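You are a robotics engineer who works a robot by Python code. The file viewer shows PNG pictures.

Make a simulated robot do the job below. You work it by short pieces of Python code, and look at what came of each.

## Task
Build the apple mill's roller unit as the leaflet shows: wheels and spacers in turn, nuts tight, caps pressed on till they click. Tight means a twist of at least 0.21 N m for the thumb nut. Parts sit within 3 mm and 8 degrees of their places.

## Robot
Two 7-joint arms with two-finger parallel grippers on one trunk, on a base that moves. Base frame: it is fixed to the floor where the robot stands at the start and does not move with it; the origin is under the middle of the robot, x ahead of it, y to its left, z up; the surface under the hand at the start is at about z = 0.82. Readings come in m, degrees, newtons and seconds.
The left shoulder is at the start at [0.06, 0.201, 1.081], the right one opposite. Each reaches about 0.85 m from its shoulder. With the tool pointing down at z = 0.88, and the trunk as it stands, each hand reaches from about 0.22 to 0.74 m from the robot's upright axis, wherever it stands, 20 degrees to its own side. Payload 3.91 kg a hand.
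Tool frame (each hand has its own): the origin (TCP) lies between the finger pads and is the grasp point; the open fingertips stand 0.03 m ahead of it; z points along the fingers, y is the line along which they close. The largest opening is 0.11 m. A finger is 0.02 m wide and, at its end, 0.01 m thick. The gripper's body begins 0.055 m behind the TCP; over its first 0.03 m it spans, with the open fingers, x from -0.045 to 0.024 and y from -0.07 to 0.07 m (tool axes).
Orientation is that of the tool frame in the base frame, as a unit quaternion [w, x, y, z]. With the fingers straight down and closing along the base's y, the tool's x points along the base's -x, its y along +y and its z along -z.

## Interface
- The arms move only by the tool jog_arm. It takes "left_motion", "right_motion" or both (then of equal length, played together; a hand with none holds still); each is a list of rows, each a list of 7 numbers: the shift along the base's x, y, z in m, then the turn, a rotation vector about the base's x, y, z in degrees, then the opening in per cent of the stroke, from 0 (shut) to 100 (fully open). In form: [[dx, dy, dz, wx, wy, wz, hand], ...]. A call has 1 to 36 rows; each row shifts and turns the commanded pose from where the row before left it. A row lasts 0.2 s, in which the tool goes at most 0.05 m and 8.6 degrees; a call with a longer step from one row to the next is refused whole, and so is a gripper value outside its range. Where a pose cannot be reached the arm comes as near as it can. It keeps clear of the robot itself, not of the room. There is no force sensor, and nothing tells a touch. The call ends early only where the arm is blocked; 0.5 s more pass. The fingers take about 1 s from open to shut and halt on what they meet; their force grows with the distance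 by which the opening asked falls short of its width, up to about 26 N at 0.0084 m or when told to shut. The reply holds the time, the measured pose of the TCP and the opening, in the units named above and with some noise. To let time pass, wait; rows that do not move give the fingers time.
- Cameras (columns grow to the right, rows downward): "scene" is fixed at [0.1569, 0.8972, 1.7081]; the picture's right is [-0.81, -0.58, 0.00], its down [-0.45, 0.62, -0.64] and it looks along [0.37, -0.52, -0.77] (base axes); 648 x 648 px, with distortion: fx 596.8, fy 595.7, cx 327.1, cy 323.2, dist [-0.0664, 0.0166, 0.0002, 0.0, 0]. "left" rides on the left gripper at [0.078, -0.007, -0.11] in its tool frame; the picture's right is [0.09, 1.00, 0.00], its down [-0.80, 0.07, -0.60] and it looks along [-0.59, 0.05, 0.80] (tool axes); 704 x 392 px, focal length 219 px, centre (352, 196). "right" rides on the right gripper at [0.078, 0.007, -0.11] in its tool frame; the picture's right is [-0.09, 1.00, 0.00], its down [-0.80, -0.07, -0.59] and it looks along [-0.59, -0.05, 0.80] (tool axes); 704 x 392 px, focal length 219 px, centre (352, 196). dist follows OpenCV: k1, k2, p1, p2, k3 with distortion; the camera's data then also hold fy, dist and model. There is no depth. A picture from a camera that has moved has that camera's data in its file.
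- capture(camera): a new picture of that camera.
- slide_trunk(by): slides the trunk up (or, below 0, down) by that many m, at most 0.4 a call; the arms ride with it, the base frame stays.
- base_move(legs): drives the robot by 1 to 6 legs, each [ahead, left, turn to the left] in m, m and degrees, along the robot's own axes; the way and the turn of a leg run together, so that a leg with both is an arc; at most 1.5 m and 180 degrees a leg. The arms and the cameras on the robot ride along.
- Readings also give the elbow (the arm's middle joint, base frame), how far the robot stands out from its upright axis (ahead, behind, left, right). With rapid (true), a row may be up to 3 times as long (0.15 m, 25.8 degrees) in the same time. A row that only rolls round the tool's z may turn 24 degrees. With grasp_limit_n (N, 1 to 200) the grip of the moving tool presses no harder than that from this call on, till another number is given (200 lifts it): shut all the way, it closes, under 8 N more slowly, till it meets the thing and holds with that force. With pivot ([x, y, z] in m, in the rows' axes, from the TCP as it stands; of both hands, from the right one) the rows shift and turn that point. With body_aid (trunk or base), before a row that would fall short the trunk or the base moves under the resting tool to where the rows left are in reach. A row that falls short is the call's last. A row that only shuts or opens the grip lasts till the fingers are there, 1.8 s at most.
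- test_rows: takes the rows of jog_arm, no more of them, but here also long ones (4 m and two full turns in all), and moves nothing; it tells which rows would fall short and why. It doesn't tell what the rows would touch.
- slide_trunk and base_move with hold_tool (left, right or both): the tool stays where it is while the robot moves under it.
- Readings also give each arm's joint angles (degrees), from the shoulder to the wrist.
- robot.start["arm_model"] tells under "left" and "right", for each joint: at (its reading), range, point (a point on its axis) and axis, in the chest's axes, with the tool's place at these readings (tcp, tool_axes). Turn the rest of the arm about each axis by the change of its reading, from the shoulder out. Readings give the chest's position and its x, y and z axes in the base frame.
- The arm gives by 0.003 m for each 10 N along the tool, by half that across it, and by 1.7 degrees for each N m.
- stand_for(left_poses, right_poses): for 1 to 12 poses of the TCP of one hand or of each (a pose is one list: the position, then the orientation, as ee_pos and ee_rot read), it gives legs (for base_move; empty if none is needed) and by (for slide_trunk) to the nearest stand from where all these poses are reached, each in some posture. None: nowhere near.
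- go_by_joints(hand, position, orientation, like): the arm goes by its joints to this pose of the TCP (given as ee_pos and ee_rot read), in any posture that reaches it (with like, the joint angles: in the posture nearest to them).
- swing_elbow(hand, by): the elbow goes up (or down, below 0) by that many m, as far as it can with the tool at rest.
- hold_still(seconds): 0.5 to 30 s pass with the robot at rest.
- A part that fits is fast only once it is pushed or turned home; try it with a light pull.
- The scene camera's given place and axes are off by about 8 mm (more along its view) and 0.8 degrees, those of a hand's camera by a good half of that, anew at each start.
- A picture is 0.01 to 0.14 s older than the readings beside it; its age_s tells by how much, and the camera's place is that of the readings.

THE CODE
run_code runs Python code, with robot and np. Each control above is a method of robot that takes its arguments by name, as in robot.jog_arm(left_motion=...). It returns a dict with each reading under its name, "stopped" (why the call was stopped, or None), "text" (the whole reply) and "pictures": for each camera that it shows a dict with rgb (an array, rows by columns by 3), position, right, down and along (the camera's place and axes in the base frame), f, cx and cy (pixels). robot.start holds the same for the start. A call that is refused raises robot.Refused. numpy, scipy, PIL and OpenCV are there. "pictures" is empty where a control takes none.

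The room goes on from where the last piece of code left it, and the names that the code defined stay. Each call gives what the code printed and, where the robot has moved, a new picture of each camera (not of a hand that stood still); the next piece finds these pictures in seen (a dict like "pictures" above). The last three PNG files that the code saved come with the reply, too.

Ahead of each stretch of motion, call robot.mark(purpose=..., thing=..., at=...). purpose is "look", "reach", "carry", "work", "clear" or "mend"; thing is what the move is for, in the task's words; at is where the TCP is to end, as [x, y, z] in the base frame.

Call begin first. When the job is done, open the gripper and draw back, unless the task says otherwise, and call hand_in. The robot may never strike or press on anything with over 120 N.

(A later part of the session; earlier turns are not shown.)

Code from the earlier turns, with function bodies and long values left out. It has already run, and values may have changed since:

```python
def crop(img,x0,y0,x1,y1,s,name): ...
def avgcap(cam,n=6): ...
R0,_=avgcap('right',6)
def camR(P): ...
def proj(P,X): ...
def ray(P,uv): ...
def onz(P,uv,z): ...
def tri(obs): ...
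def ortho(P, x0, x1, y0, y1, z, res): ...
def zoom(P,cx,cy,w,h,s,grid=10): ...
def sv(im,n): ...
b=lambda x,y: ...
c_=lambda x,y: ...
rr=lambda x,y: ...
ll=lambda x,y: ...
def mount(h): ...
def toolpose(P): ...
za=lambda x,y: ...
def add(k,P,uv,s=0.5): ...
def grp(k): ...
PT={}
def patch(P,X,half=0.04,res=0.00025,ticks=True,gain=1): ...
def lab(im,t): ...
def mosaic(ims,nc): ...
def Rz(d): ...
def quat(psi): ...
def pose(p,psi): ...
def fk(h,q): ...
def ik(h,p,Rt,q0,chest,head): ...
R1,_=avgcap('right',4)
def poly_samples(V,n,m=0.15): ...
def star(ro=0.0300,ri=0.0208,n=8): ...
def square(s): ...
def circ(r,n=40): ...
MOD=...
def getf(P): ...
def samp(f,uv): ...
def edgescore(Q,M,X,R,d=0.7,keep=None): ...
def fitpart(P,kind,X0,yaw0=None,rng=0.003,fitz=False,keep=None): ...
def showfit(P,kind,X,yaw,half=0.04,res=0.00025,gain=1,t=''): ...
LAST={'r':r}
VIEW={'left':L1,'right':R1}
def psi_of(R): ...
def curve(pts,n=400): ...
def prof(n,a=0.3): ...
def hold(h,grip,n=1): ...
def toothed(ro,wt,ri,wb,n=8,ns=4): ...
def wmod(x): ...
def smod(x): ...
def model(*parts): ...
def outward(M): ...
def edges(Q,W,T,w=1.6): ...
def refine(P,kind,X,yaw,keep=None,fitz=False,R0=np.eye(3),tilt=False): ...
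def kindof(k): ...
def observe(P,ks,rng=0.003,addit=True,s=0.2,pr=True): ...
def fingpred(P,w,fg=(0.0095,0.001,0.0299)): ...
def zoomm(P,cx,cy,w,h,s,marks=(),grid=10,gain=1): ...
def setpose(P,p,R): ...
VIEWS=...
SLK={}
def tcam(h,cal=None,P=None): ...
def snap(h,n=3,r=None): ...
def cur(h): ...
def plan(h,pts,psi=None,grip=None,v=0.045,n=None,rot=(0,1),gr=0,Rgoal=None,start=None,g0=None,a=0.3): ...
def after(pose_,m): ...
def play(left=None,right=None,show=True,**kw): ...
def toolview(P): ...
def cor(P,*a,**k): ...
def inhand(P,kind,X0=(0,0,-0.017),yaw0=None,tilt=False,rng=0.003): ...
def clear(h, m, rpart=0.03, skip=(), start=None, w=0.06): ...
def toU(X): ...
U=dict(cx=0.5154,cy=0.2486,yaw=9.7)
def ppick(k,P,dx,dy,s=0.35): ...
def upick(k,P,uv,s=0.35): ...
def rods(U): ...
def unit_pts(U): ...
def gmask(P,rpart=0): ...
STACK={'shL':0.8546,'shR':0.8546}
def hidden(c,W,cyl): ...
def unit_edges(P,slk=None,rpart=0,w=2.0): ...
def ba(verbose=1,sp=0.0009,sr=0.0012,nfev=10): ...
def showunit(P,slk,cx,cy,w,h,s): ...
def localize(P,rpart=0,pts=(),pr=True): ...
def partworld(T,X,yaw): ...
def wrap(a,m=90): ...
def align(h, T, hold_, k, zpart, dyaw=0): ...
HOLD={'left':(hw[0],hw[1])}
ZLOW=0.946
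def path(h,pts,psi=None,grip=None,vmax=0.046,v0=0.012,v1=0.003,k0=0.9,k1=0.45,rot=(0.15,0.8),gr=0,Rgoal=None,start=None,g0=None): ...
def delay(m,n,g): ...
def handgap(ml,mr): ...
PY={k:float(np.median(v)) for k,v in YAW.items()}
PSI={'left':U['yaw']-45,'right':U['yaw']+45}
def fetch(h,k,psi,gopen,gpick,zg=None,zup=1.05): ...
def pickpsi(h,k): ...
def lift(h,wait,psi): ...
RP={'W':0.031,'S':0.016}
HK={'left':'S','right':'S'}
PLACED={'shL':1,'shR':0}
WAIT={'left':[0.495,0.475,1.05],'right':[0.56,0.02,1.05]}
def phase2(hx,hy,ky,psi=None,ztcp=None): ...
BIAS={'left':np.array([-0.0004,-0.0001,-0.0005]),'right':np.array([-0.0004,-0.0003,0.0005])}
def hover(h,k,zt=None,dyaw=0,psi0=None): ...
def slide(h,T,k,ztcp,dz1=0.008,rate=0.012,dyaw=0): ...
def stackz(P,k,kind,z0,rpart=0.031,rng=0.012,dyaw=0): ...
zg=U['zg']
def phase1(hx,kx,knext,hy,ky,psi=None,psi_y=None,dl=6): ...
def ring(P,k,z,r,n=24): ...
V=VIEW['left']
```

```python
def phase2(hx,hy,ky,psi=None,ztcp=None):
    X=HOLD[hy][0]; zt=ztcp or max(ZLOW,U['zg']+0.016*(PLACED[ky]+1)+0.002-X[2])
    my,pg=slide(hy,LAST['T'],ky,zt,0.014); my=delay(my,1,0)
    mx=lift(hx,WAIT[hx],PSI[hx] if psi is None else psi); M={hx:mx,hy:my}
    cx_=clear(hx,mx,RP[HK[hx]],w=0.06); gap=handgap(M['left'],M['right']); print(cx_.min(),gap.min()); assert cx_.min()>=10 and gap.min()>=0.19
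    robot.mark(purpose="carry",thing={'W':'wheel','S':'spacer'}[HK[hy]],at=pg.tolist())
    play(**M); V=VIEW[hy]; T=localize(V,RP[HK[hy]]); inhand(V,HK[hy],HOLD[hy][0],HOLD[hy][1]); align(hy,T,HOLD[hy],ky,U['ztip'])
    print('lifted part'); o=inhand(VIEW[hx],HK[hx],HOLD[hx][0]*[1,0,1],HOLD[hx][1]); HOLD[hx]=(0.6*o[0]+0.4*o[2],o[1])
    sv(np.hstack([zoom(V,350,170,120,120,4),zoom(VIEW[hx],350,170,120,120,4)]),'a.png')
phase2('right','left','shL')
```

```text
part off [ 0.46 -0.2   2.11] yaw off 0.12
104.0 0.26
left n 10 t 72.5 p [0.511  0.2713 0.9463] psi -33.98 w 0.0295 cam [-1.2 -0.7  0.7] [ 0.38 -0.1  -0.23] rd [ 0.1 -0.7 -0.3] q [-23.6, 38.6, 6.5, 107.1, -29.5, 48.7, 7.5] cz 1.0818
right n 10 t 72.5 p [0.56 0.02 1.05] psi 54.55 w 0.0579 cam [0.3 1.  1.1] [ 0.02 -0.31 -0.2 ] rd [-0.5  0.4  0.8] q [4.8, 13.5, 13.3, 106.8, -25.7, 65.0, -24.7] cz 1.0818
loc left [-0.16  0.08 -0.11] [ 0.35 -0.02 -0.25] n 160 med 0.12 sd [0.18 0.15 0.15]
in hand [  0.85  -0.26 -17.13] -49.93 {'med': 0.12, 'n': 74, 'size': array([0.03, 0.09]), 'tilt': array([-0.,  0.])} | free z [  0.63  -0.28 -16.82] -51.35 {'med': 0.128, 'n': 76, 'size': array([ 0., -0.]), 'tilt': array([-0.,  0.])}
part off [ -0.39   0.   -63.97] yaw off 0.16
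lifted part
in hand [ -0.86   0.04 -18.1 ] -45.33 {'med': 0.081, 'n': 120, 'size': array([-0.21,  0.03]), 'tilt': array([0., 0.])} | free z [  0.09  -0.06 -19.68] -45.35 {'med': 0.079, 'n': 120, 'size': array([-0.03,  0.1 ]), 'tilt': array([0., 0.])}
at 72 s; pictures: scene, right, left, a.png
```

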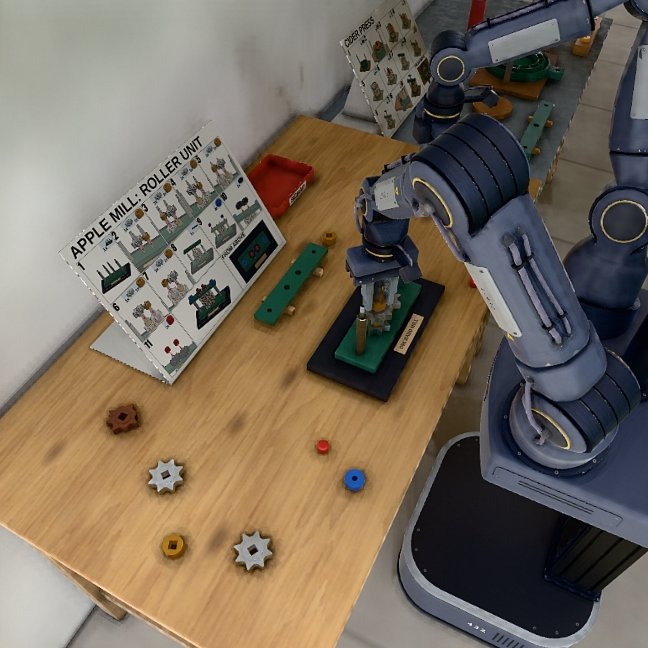

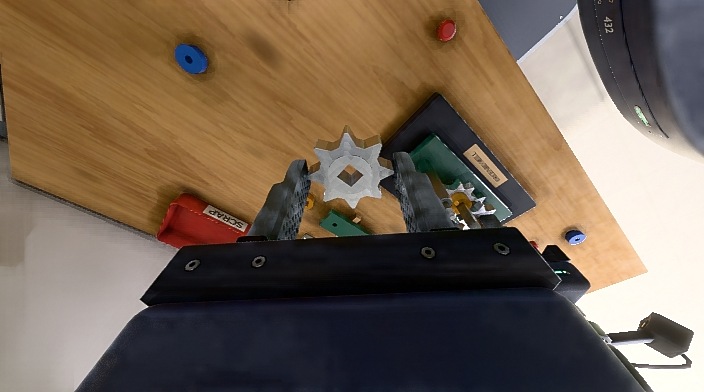

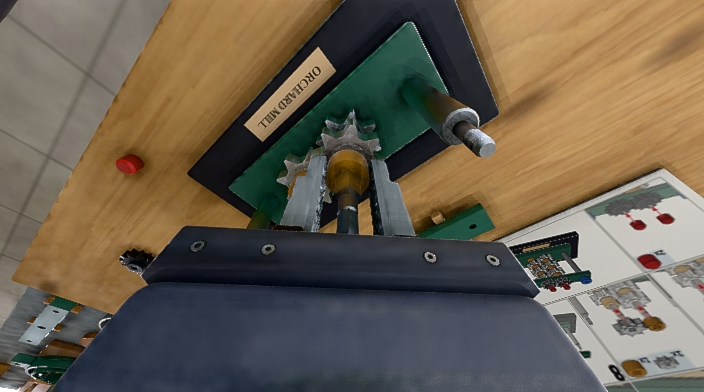

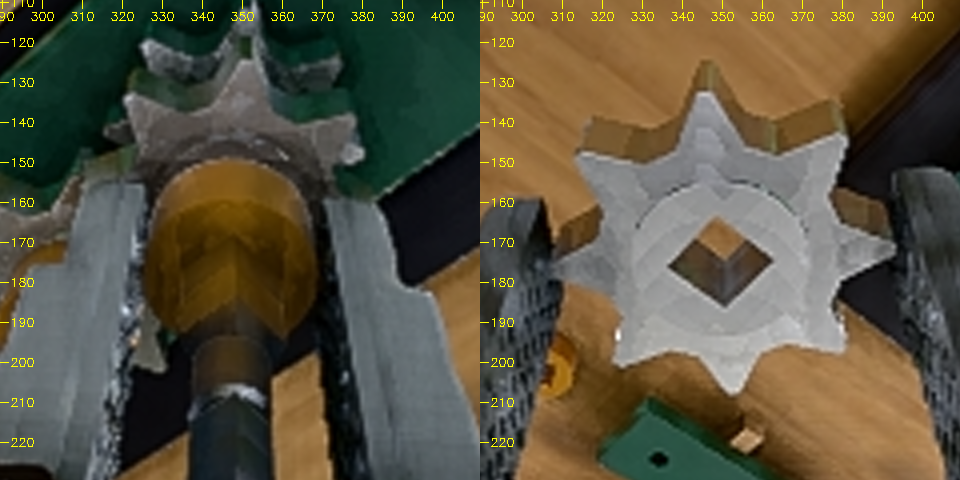

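```python
phase1('left','shL','W3','right','shR')
V=VIEW['right']; stackz(V,'shL','S',zg+0.064); stackz(V,'shR','W',zg+0.032)
```

```text
8.0 5.0 0.26
left n 19 t 77.8 p [0.617  0.7111 0.8536] psi -68.30 w 0.0794 cam [-0.6 -0.4 -1.4] [-0.04  0.15  0.04] rd [-0.2 -0.7 -1.1] q [26.8, 56.6, 4.8, 56.5, -25.6, 60.8, -90.9] cz 1.081
right n 19 t 77.8 p [0.5197 0.2268 1.0127] psi 54.87 w 0.0579 cam [-0.5  0.1  0. ] [ 0.1   0.06 -0.05] rd [-0.  -0.4 -0.1] q [-18.4, 34.3, 19.7, 101.5, -30.9, 62.1, 9.4] cz 1.081
loc right [0.06 0.08 0.5 ] [0.2  0.03 0.03] n 156 med 0.11 sd [0.3  0.24 0.21]
in hand [ -0.46  -0.01 -18.73] -45.32 {'med': 0.088, 'n': 119, 'size': array([-0.16,  0.01]), 'tilt': array([-0.,  0.])} | free z [  0.18  -0.07 -19.79] -45.32 {'med': 0.089, 'n': 119, 'size': array([-0.04,  0.06]), 'tilt': array([-0.,  0.])}
part off [0.53 0.95 1.07] yaw off 0.03
next part
in hand [  1.13   0.6  -17.1 ] 44.83 {'med': 0.13, 'n': 120, 'size': array([-0.09,  0.12]), 'tilt': array([0., 0.])} | free z [  1.46   0.63 -17.64] 44.82 {'med': 0.142, 'n': 120, 'size': array([-0.03,  0.13]), 'tilt': array([0., 0.])}
shL S expect 0.9188 found []
shR W expect 0.8868 found [(np.float32(2.81), np.float64(0.8888), 38), (np.float32(2.8), np.float64(0.8883), 38)]
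at 78 s; pictures: scene, right, left, a.png
```

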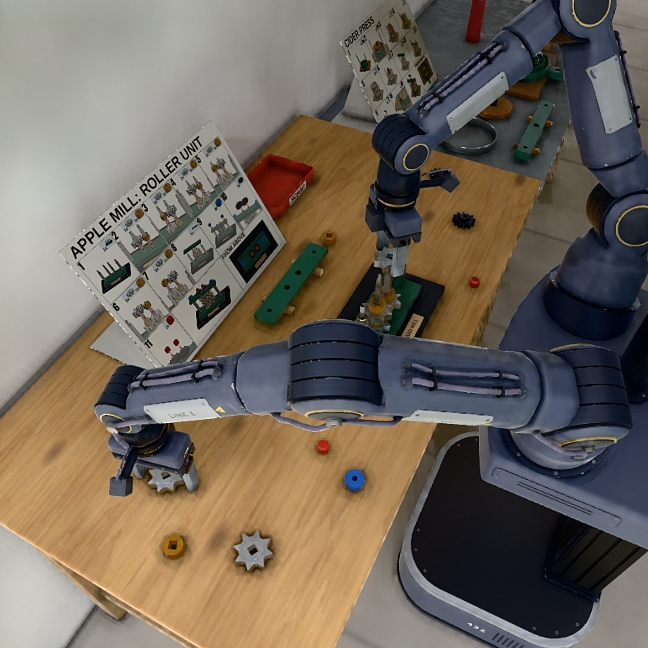

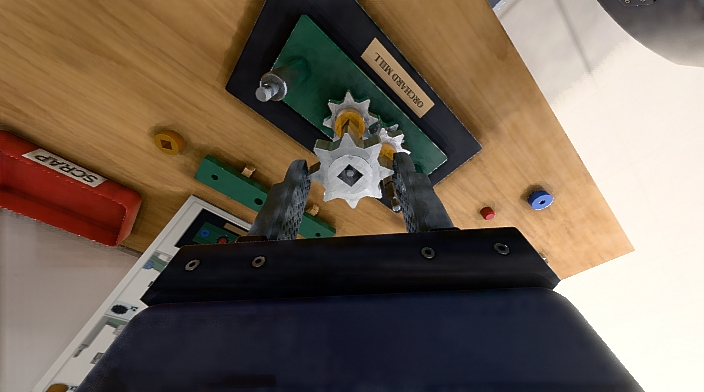

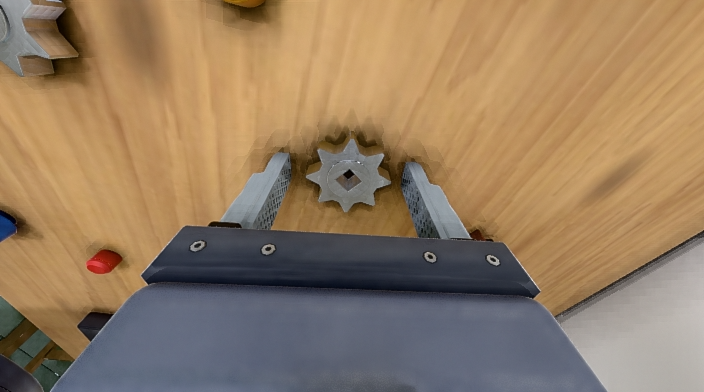

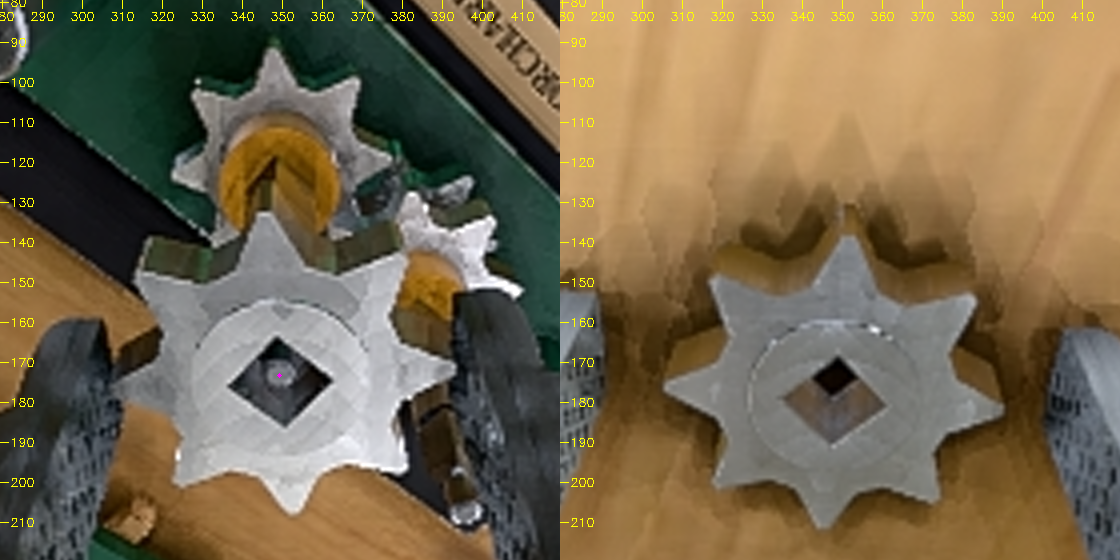

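```python
phase2('left','right','shR')
```

```text
part off [0.53 0.95 1.07] yaw off 0.03
98.0 0.25
left n 11 t 82.1 p [0.495 0.475 1.05 ] psi -35.45 w 0.0577 cam [-1.5  2.2 -1.4] [0.32 0.09 0.06] rd [ 0.3  1.4 -0.4] q [-1.4, 14.9, 3.8, 104.3, -23.7, 64.9, -29.1] cz 1.0809
right n 11 t 82.1 p [0.5192 0.2259 0.9455] psi 54.84 w 0.0579 cam [ 0.2 -0.8  0.6] [ 0.53 -0.15 -0.04] rd [-1.  -0.4  0.7] q [-18.2, 40.6, 15.9, 105.7, -35.8, 51.6, 12.8] cz 1.0809
loc right [ 0.13 -0.69  1.75] [0.45 0.1  0.02] n 142 med 0.17 sd [0.23 0.13 0.17]
in hand [ -0.18  -0.04 -19.16] -45.28 {'med': 0.116, 'n': 105, 'size': array([-0.1 ,  0.32]), 'tilt': array([0., 0.])} | free z [  0.2   -0.08 -19.79] -45.29 {'med': 0.124, 'n': 105, 'size': array([-0.03,  0.34]), 'tilt': array([0., 0.])}
part off [  0.05  -0.69 -64.89] yaw off -0.01
lifted part
in hand [  1.67  -0.2  -17.37] 45.08 {'med': 0.075, 'n': 120, 'size': array([-0.06,  0.09]), 'tilt': array([-0., -0.])} | free z [  1.89  -0.18 -17.73] 45.09 {'med': 0.065, 'n': 119, 'size': array([-0.02,  0.1 ]), 'tilt': array([-0., -0.])}
at 82 s; pictures: scene, right, left, a.png
```

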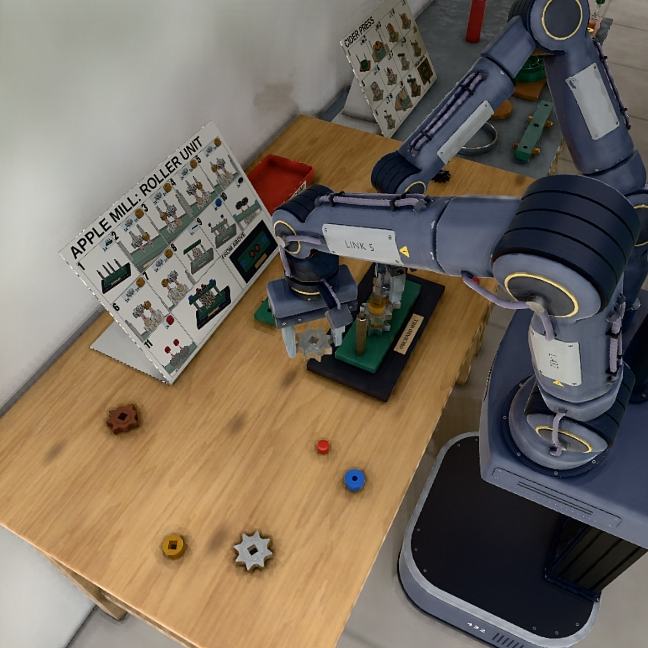

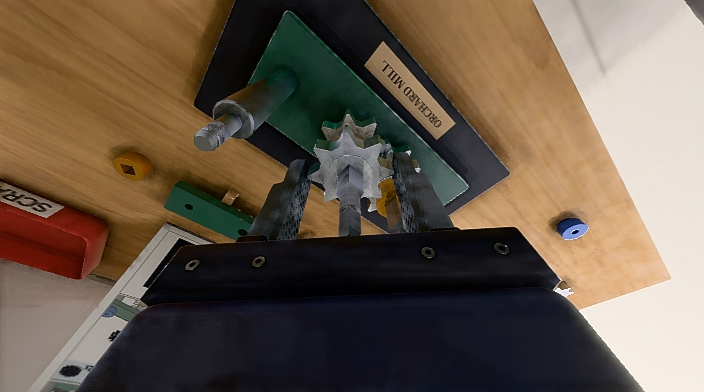

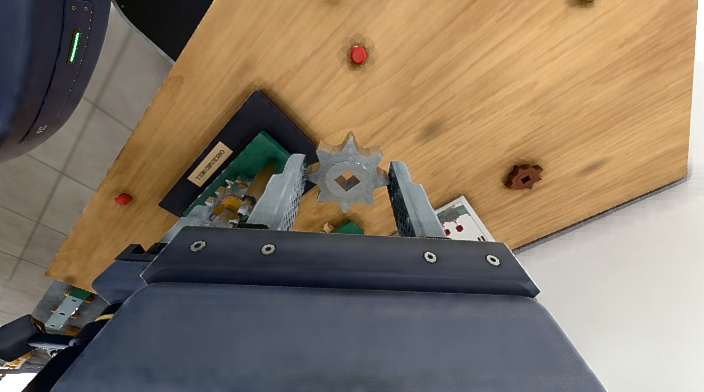

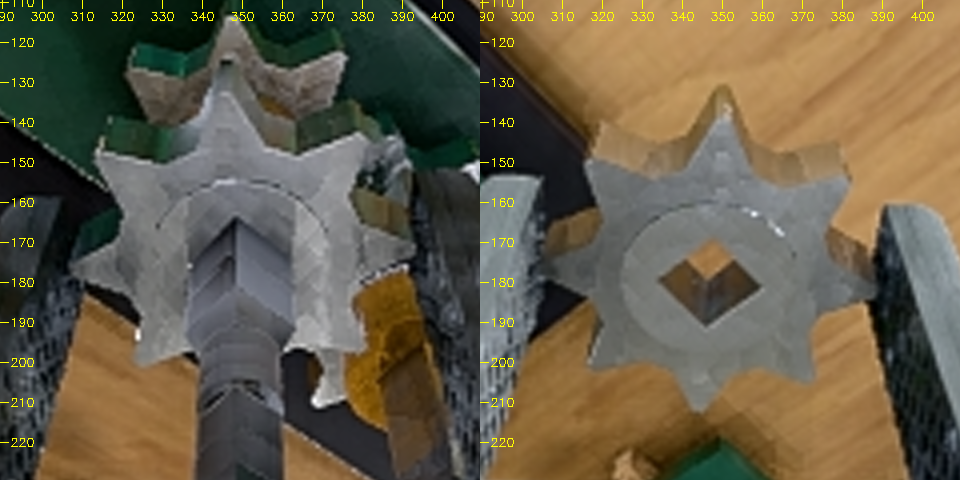

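```python
phase1('right','shR','S4','left','shL',psi=118)
V=VIEW['left']; stackz(V,'shL','S',zg+0.064); stackz(V,'shR','W',zg+0.064)
```

```text
7.0 7.0 0.25
left n 17 t 87.2 p [0.5104 0.2716 1.0127] psi -35.54 w 0.0577 cam [-0.5  0.8 -2.1] [0.31 0.12 0.13] rd [-1.   1.6 -3.5] q [-23.4, 31.6, 10.2, 103.7, -26.2, 59.5, 3.9] cz 1.0813
right n 17 t 87.2 p [0.743  0.1012 0.8536] psi 118.00 w 0.0504 cam [0.  0.6 1.1] [-0.    0.07 -0.27] rd [-2.   0.2  1.1] q [9.2, 62.5, 21.3, 67.8, -45.7, 61.2, -80.7] cz 1.0813
loc left [-1.    1.75 -2.42] [0.32 0.01 0.06] n 159 med 0.07 sd [0.29 0.28 0.21]
in hand [  1.78  -0.17 -17.52] 44.97 {'med': 0.082, 'n': 118, 'size': array([-0.05, -0.02]), 'tilt': array([-0.,  0.])} | free z [  2.01  -0.16 -17.88] 44.97 {'med': 0.081, 'n': 118, 'size': array([-0.01,  0.  ]), 'tilt': array([-0.,  0.])}
part off [-0.69  1.41 -0.37] yaw off -0.06
next part
in hand [ -2.4  -0.6 -17.1] 7.07 {'med': 0.078, 'n': 96, 'size': array([-0.13, -0.06]), 'tilt': array([-0.,  0.])} | free z [ -1.74  -0.67 -18.2 ] 7.05 {'med': 0.079, 'n': 96, 'size': array([ 0.  , -0.01]), 'tilt': array([-0.,  0.])}
shL S expect 0.9188 found []
shR W expect 0.9188 found []
at 87 s; pictures: scene, right, left, a.png
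```

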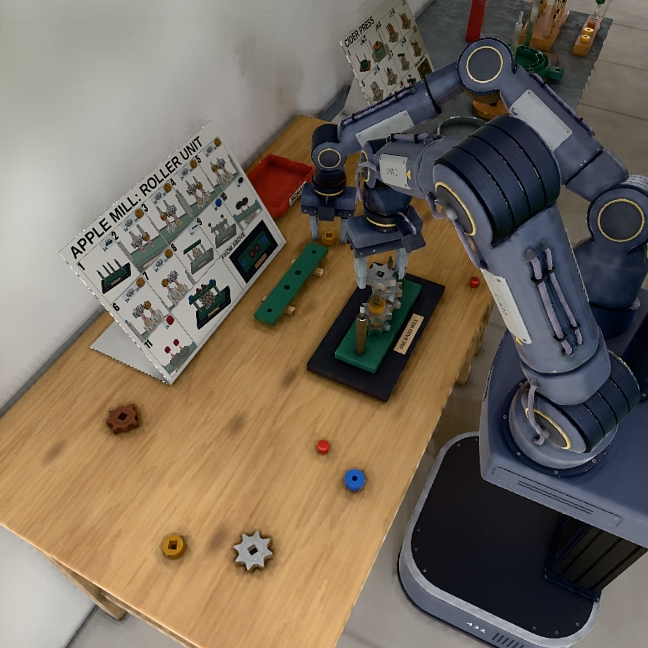

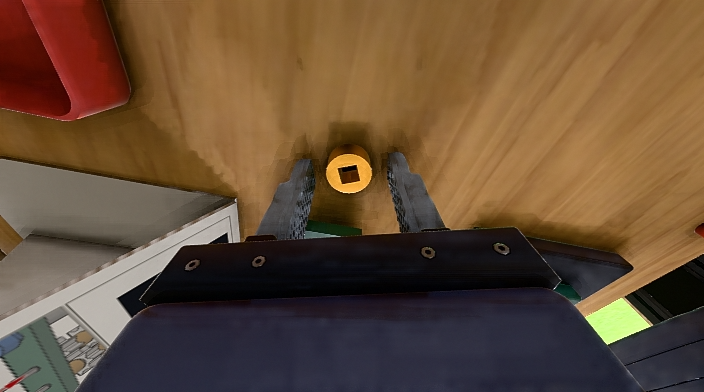

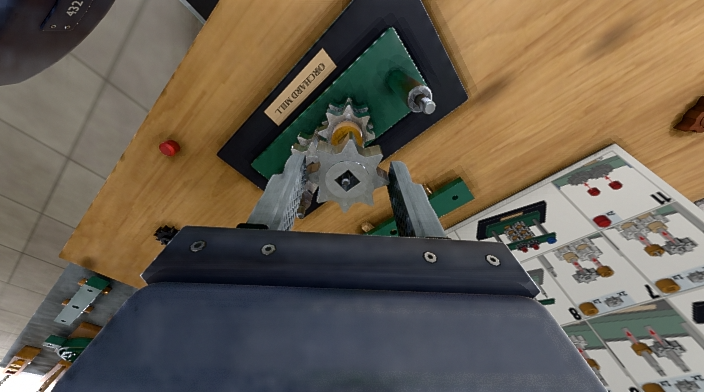

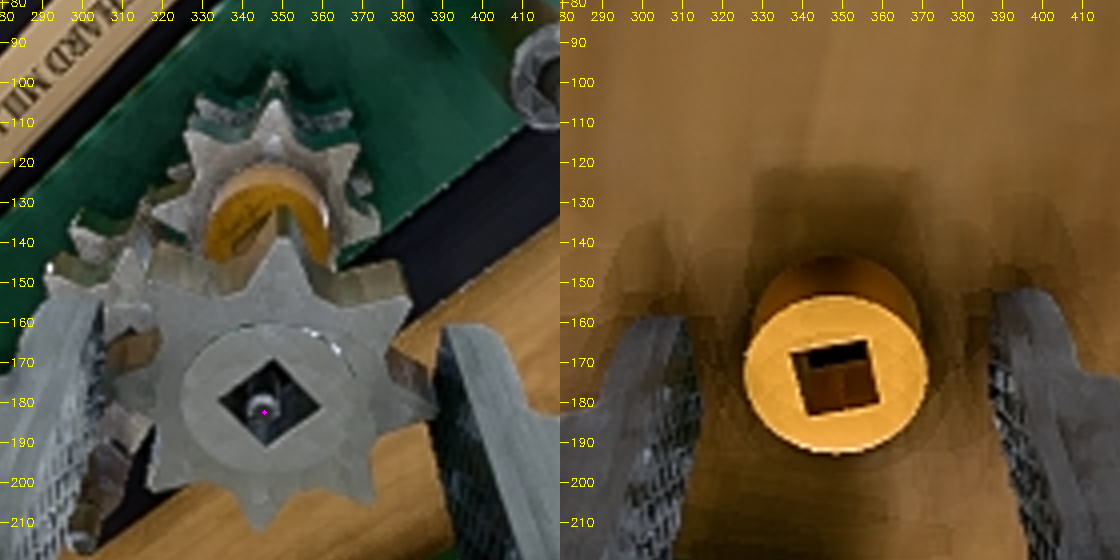

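```python
def outline(P,k,kind,z,dyaw=0):
    M=MOD[kind]; return proj(cor(P,slk=SLK.get(id(P))),M[0][M[2]==0]@Rz(U['yaw']+dyaw).T+np.r_[PT[k][:2],z])
Sx=snap('scene',4)
sv(np.hstack([zoomm(Sx,382,305,60,70,10),zoomm(Sx,382,305,60,70,10,np.vstack([outline(Sx,'shR','W',0.9198),outline(Sx,'shL','S',0.9198)]))]),'b.png')
pg,Rg=align('left',LAST['T'],HOLD['left'],'shL',U['ztip']); p=cur('left')[0]
t=np.r_[p[:2]+0.6*(pg[:2]-p[:2]),p[2]-0.007]
robot.mark(purpose="carry",thing="wheel",at=t.tolist())
play(left=plan('left',[t],Rgoal=Rg,n=3))
LAST['T']=localize(VIEW['left'],0.031); a_=align('left',LAST['T'],HOLD['left'],'shL',U['ztip'])
```

```text
part off [-0.69  1.41 -0.37] yaw off -0.06
left n 3 t 88.3 p [0.5109 0.2708 1.0057] psi -35.48 w 0.0577 cam [-1.9  0.9 -1.3] [ 0.27 -0.06  0.05] rd [-1.   0.2 -0.4] q [-23.3, 32.2, 10.1, 104.2, -26.5, 58.1, 4.2] cz 1.0813
loc left [-0.31  0.87 -1.77] [ 0.24 -0.03  0.  ] n 158 med 0.08 sd [0.28 0.26 0.21]
part off [ 0.42 -0.38 -6.71] yaw off -0.06
at 88 s; pictures: scene, left, b.png
```

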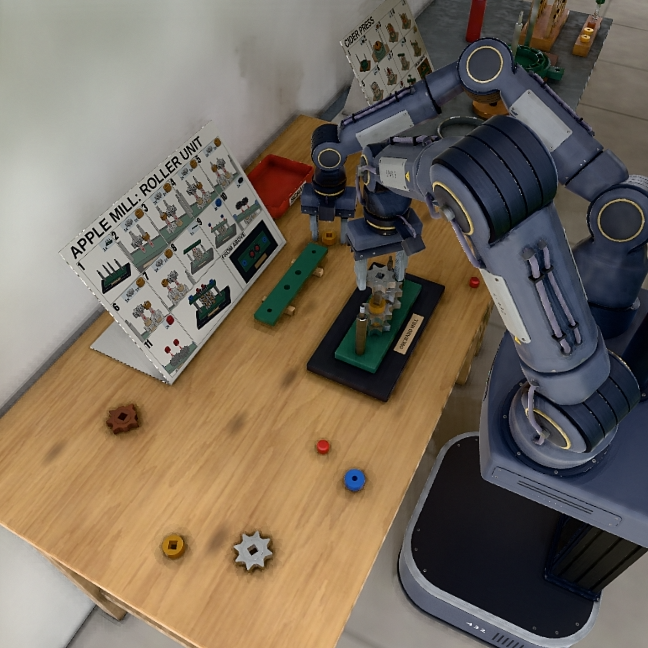

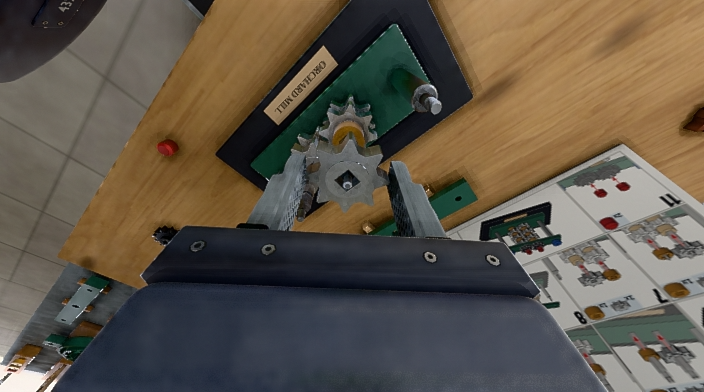

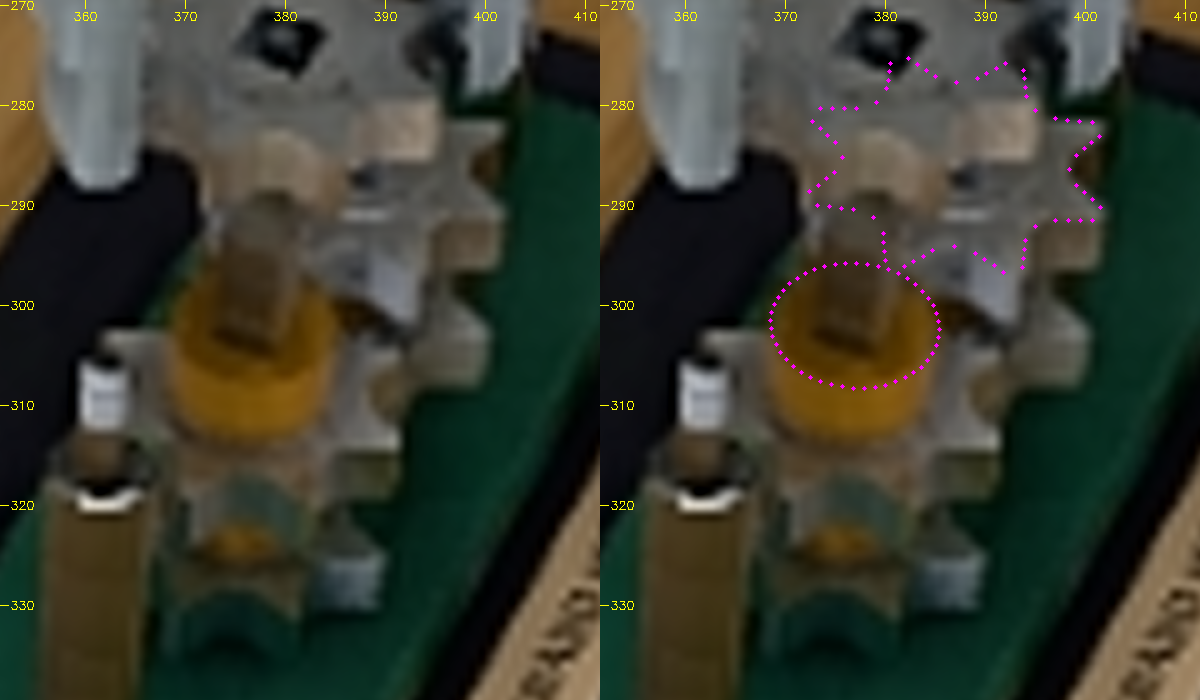

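```python
def blend(h,f=0.5):
    V=VIEW[h]; s=SLK[id(V)].copy(); s[:3]=BIAS[h]+f*(s[:3]-BIAS[h]); return cor(V,slk=s)['tool']
LAST['T']=blend('left',0.4)
phase2('right','left','shL',psi=92.5)
```

```text
part off [ 0.49 -0.67 -5.77] yaw off -0.06
106.0 0.25
left n 9 t 91.7 p [0.5104 0.2715 0.9553] psi -35.42 w 0.0577 cam [-1.4  1.4 -0.7] [ 0.2  -0.03  0.05] rd [-0.6  1.2 -0.8] q [-22.6, 37.4, 7.9, 107.0, -29.4, 50.1, 6.1] cz 1.0815
right n 9 t 91.7 p [0.56 0.02 1.05] psi 92.50 w 0.029 cam [-2.6 -2.2  1.7] [ 0.08  0.14 -0.15] rd [-2.  -3.1  1.3] q [15.5, 14.1, 25.6, 106.9, -28.3, 66.7, -60.4] cz 1.0815
loc left [-0.23  0.8  -1.16] [ 0.09  0.01 -0.03] n 147 med 0.11 sd [0.19 0.15 0.17]
in hand [  1.9   -0.11 -17.66] 45.04 {'med': 0.125, 'n': 93, 'size': array([-0.03,  0.32]), 'tilt': array([0., 0.])} | free z [  1.95  -0.1  -17.75] 45.05 {'med': 0.134, 'n': 93, 'size': array([-0.02,  0.31]), 'tilt': array([-0.,  0.])}
part off [ -0.     0.17 -56.5 ] yaw off -0.03
lifted part
in hand [ -1.79   0.07 -17.65] 7.27 {'med': 0.091, 'n': 96, 'size': array([-0.18, -0.01]), 'tilt': array([0., 0.])} | free z [ -0.95  -0.02 -19.05] 7.25 {'med': 0.089, 'n': 96, 'size': array([-0.01,  0.05]), 'tilt': array([-0.,  0.])}
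at 92 s; pictures: scene, right, left, a.png
```

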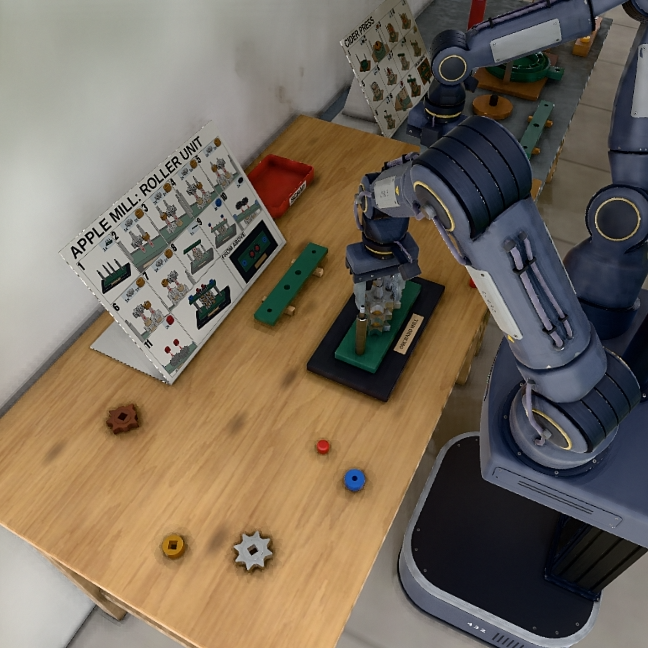

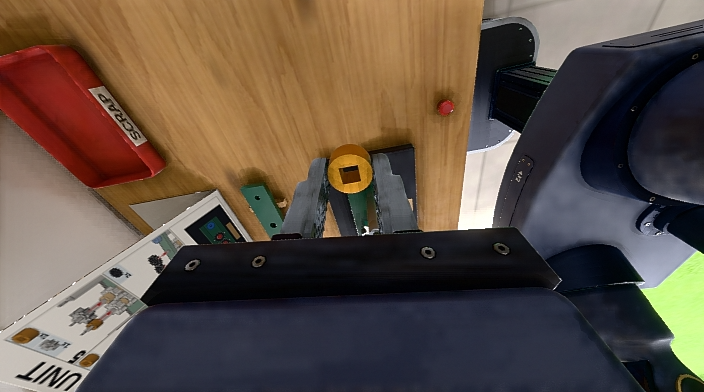

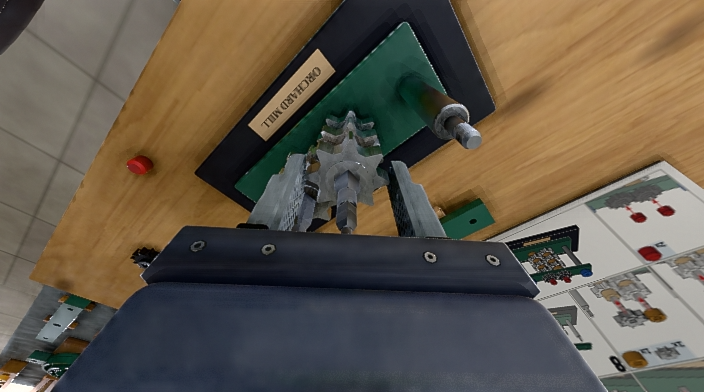

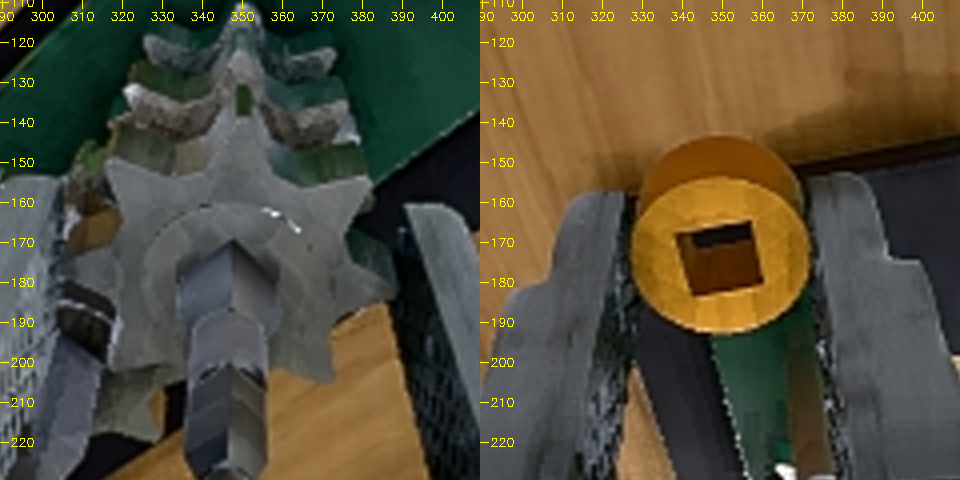

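```python
BIAS['right']=np.array([-0.0002,-0.0004,0.001]); BIAS['left']=np.array([-0.0002,0.0005,-0.0005])
phase1('left','shL','S2','right','shR',psi_y=92)
V=VIEW['right']; stackz(V,'shL','W',zg+0.080,0.016); stackz(V,'shR','W',zg+0.064,0.016)
```

```text
15.0 5.0 0.26
left n 20 t 97.2 p [0.5268 0.784  0.8536] psi -9.75 w 0.0506 cam [-0.5  1.3 -1.2] [-0.09 -0.16  0.04] rd [ 0.2  0.8 -0.6] q [33.4, 50.0, -5.0, 63.4, -14.8, 55.5, -48.4] cz 1.0799
right n 20 t 97.2 p [0.5193 0.2276 1.0122] psi 92.28 w 0.029 cam [-0.7  0.5  0.5] [0.02 0.08 0.15] rd [-0.3 -0.4  2.1] q [-11.4, 36.3, 29.7, 101.3, -36.6, 65.2, -23.5] cz 1.0799
loc right [ 0.27 -0.12  1.33] [-0.05  0.13  0.15] n 158 med 0.1 sd [0.3  0.21 0.27]
in hand [ -1.53   0.04 -18.21] 7.16 {'med': 0.113, 'n': 95, 'size': array([-0.16,  0.03]), 'tilt': array([-0.,  0.])} | free z [ -0.83  -0.03 -19.38] 7.14 {'med': 0.107, 'n': 95, 'size': array([-0.01,  0.08]), 'tilt': array([-0.,  0.])}
part off [0.44 0.48 1.86] yaw off 0.05
next part
in hand [  1.03  -1.61 -17.1 ] 45.77 {'med': 0.094, 'n': 95, 'size': array([0.08, 0.1 ]), 'tilt': array([0., 0.])} | free z [  0.52  -1.63 -16.27] 45.76 {'med': 0.095, 'n': 95, 'size': array([-0.01,  0.04]), 'tilt': array([0., 0.])}
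shL W expect 0.9348 found []
shR W expect 0.9188 found [(np.float32(2.9), np.float64(0.9203), 50), (np.float32(2.89), np.float64(0.9198), 51)]
at 97 s; pictures: scene, right, left, a.png
```

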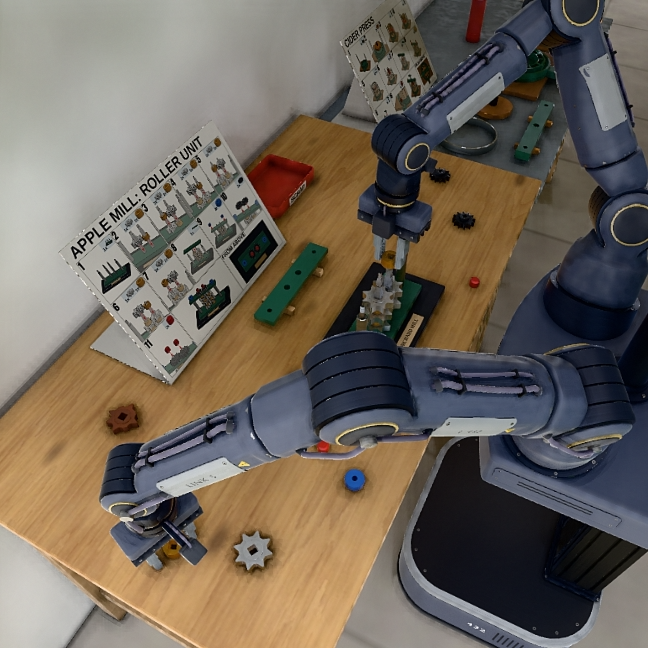

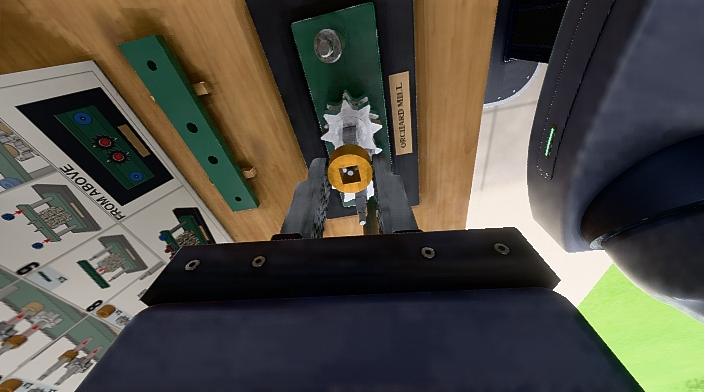

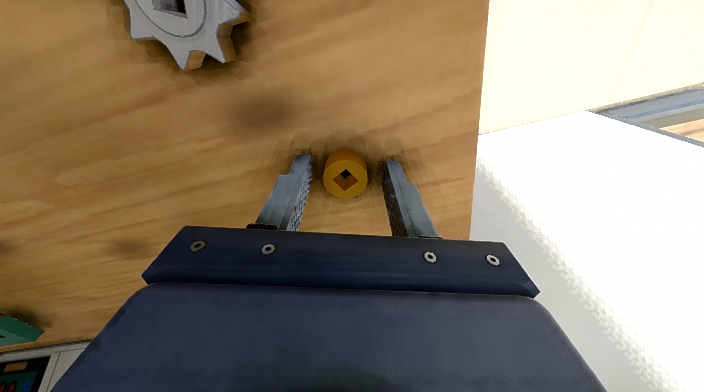

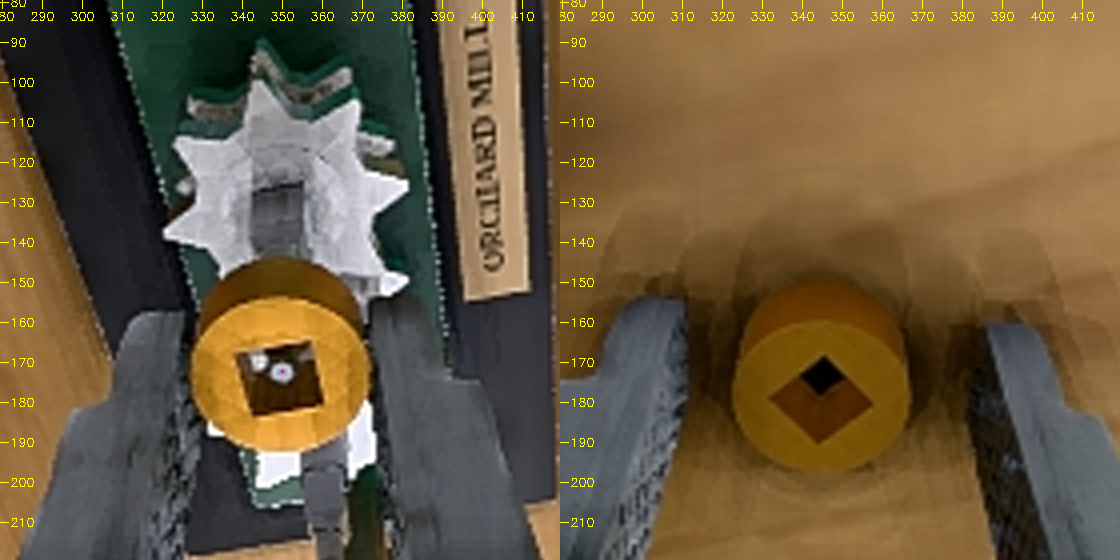

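```python
LAST['T']=blend('right',0.7)
phase2('left','right','shR')
```

```text
part off [0.3  0.39 1.76] yaw off 0.05
98.0 0.25
left n 11 t 101.5 p [0.495 0.475 1.05 ] psi -35.45 w 0.0297 cam [-1.  -0.9  0.2] [ 0.02 -0.07  0.11] rd [-0.3 -0.9  0.6] q [-1.3, 14.8, 4.2, 104.3, -23.5, 64.8, -28.8] cz 1.0808
right n 11 t 101.5 p [0.519  0.2272 0.9543] psi 92.23 w 0.029 cam [-0.1 -0.8  0.4] [ 0.24 -0.14 -0.3 ] rd [-1.3 -1.7  1.2] q [-11.5, 41.6, 25.7, 105.3, -41.7, 56.1, -19.5] cz 1.0808
loc right [-0.01 -0.73  1.09] [ 0.08  0.04 -0.17] n 134 med 0.09 sd [0.19 0.12 0.2 ]
in hand [ -1.3   -0.06 -18.68] 8.06 {'med': 0.189, 'n': 83, 'size': array([-0.14, -0.66]), 'tilt': array([-0., -0.])} | free z [ -0.91   0.02 -19.12] 0.11 {'med': 0.181, 'n': 75, 'size': array([ 0.01, -0.02]), 'tilt': array([ 0., -0.])}
part off [ -0.11  -0.49 -56.31] yaw off -0.32
lifted part
in hand [  0.45  -0.24 -16.68] 44.43 {'med': 0.062, 'n': 95, 'size': array([0.04, 0.22]), 'tilt': array([0., 0.])} | free z [  0.19  -0.26 -16.26] 44.44 {'med': 0.062, 'n': 95, 'size': array([-0.  ,  0.19]), 'tilt': array([0., 0.])}
at 102 s; pictures: scene, right, left, a.png
```

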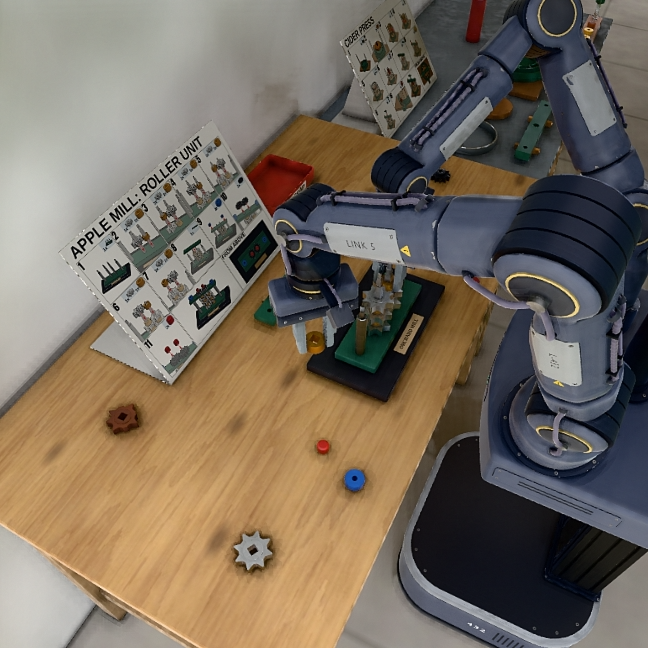

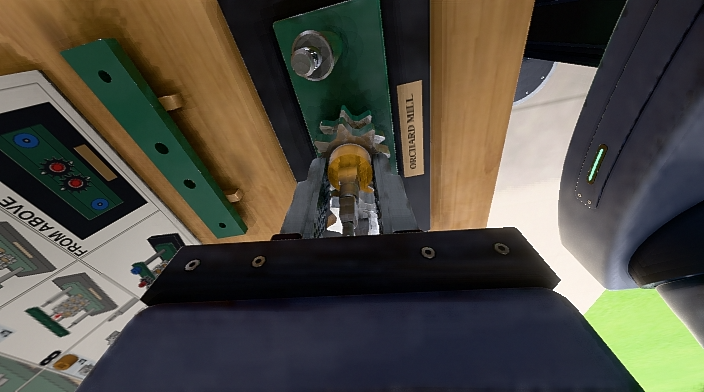

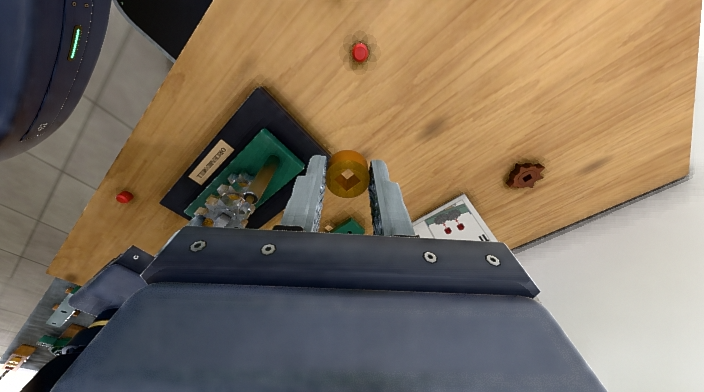

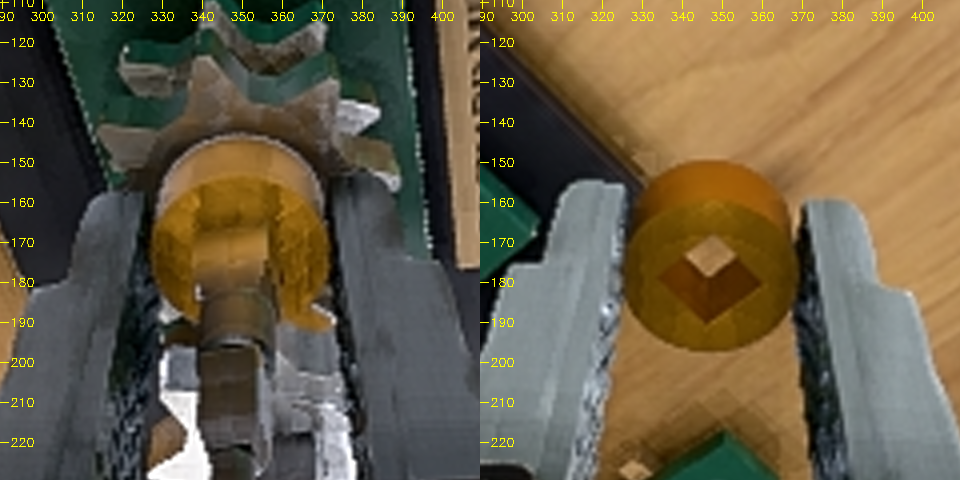

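```python
def vat(h,k,d=0.012,zmax=0.87): return [V for V in VIEWS if V['cam']==h and np.linalg.norm(V['cmd'][0][:2]-PT[k][:2])<d and V['cmd'][0][2]<zmax]
Va=vat('right','W6')[0]; Vb=vat('left','S3')[0]; Vc=vat('left','S1')[0]
sv(np.hstack([np.clip(zoom(Va,230,40,100,80,5)*1.6,0,255).astype(np.uint8),zoom(Vb,192,170,100,80,5),zoom(Vc,474,108,100,80,5)]),'a.png')
Vp=[V for V in VIEWS if V['cam']=='right'][-2:]
Vq=Vp[0]; print(Vq['cmd'][0])
observe(Vq,['plL','plA','plB','plR'],0.003,addit=False)
Qq=cor(Vq,slk=SLK[id(Vq)]); Qq['cam']='id'
PC=(PT['plA']+PT['plB'])/2
im=ortho(Qq,PC[0]-0.05,PC[0]+0.05,PC[1]-0.135,PC[1]+0.135,PC[2],0.0002); sv(im,'b.png')
sv(mosaic([lab(patch(P,X,0.04,0.0002,gain=3),'') for P,X in ((R1,PT['G1']),(R0,PT['G1']),(R1,np.r_[PT['G2'][:2],PT['G1'][2]]))],3),'c.png')
print(PT['G1'],PT['G2'],PT['nutR'],PT['capL'],PT['capR'],[PT[k] for k in('plL','plA','plB','plR')])
```

```text
[0.5204 0.2296 1.0132]
plL [ 0.3 -0.9 -0. ] 10.9 {'med': 0.031, 'n': 20, 'size': array([-0.01]), 'tilt': array([-0., -0.])}
plA [-0.4 -0.5 -0. ] 80.8 {'med': 0.052, 'n': 20, 'size': array([-0.01]), 'tilt': array([-0., -0.])}
plB [-0.8 -0.2 -0. ] 1.8 {'med': 0.067, 'n': 20, 'size': array([-0.01]), 'tilt': array([-0.,  0.])}
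plR [-1.2 -0.2 -0. ] 4.0 {'med': 0.055, 'n': 20, 'size': array([-0.04]), 'tilt': array([0., 0.])}
[ 0.5348 -0.131   0.8346] [ 0.6606 -0.2471  0.8353] [ 0.6821 -0.1486  0.8379] [0.4475 0.5187 0.8346] [0.4229 0.0333 0.8346] [array([0.7008, 0.3524, 0.8457]), array([0.7125, 0.2841, 0.8456]), array([0.7201, 0.2387, 0.8456]), array([0.7315, 0.1706, 0.8456])]
at 102 s; pictures: a.png, b.png, c.png
```

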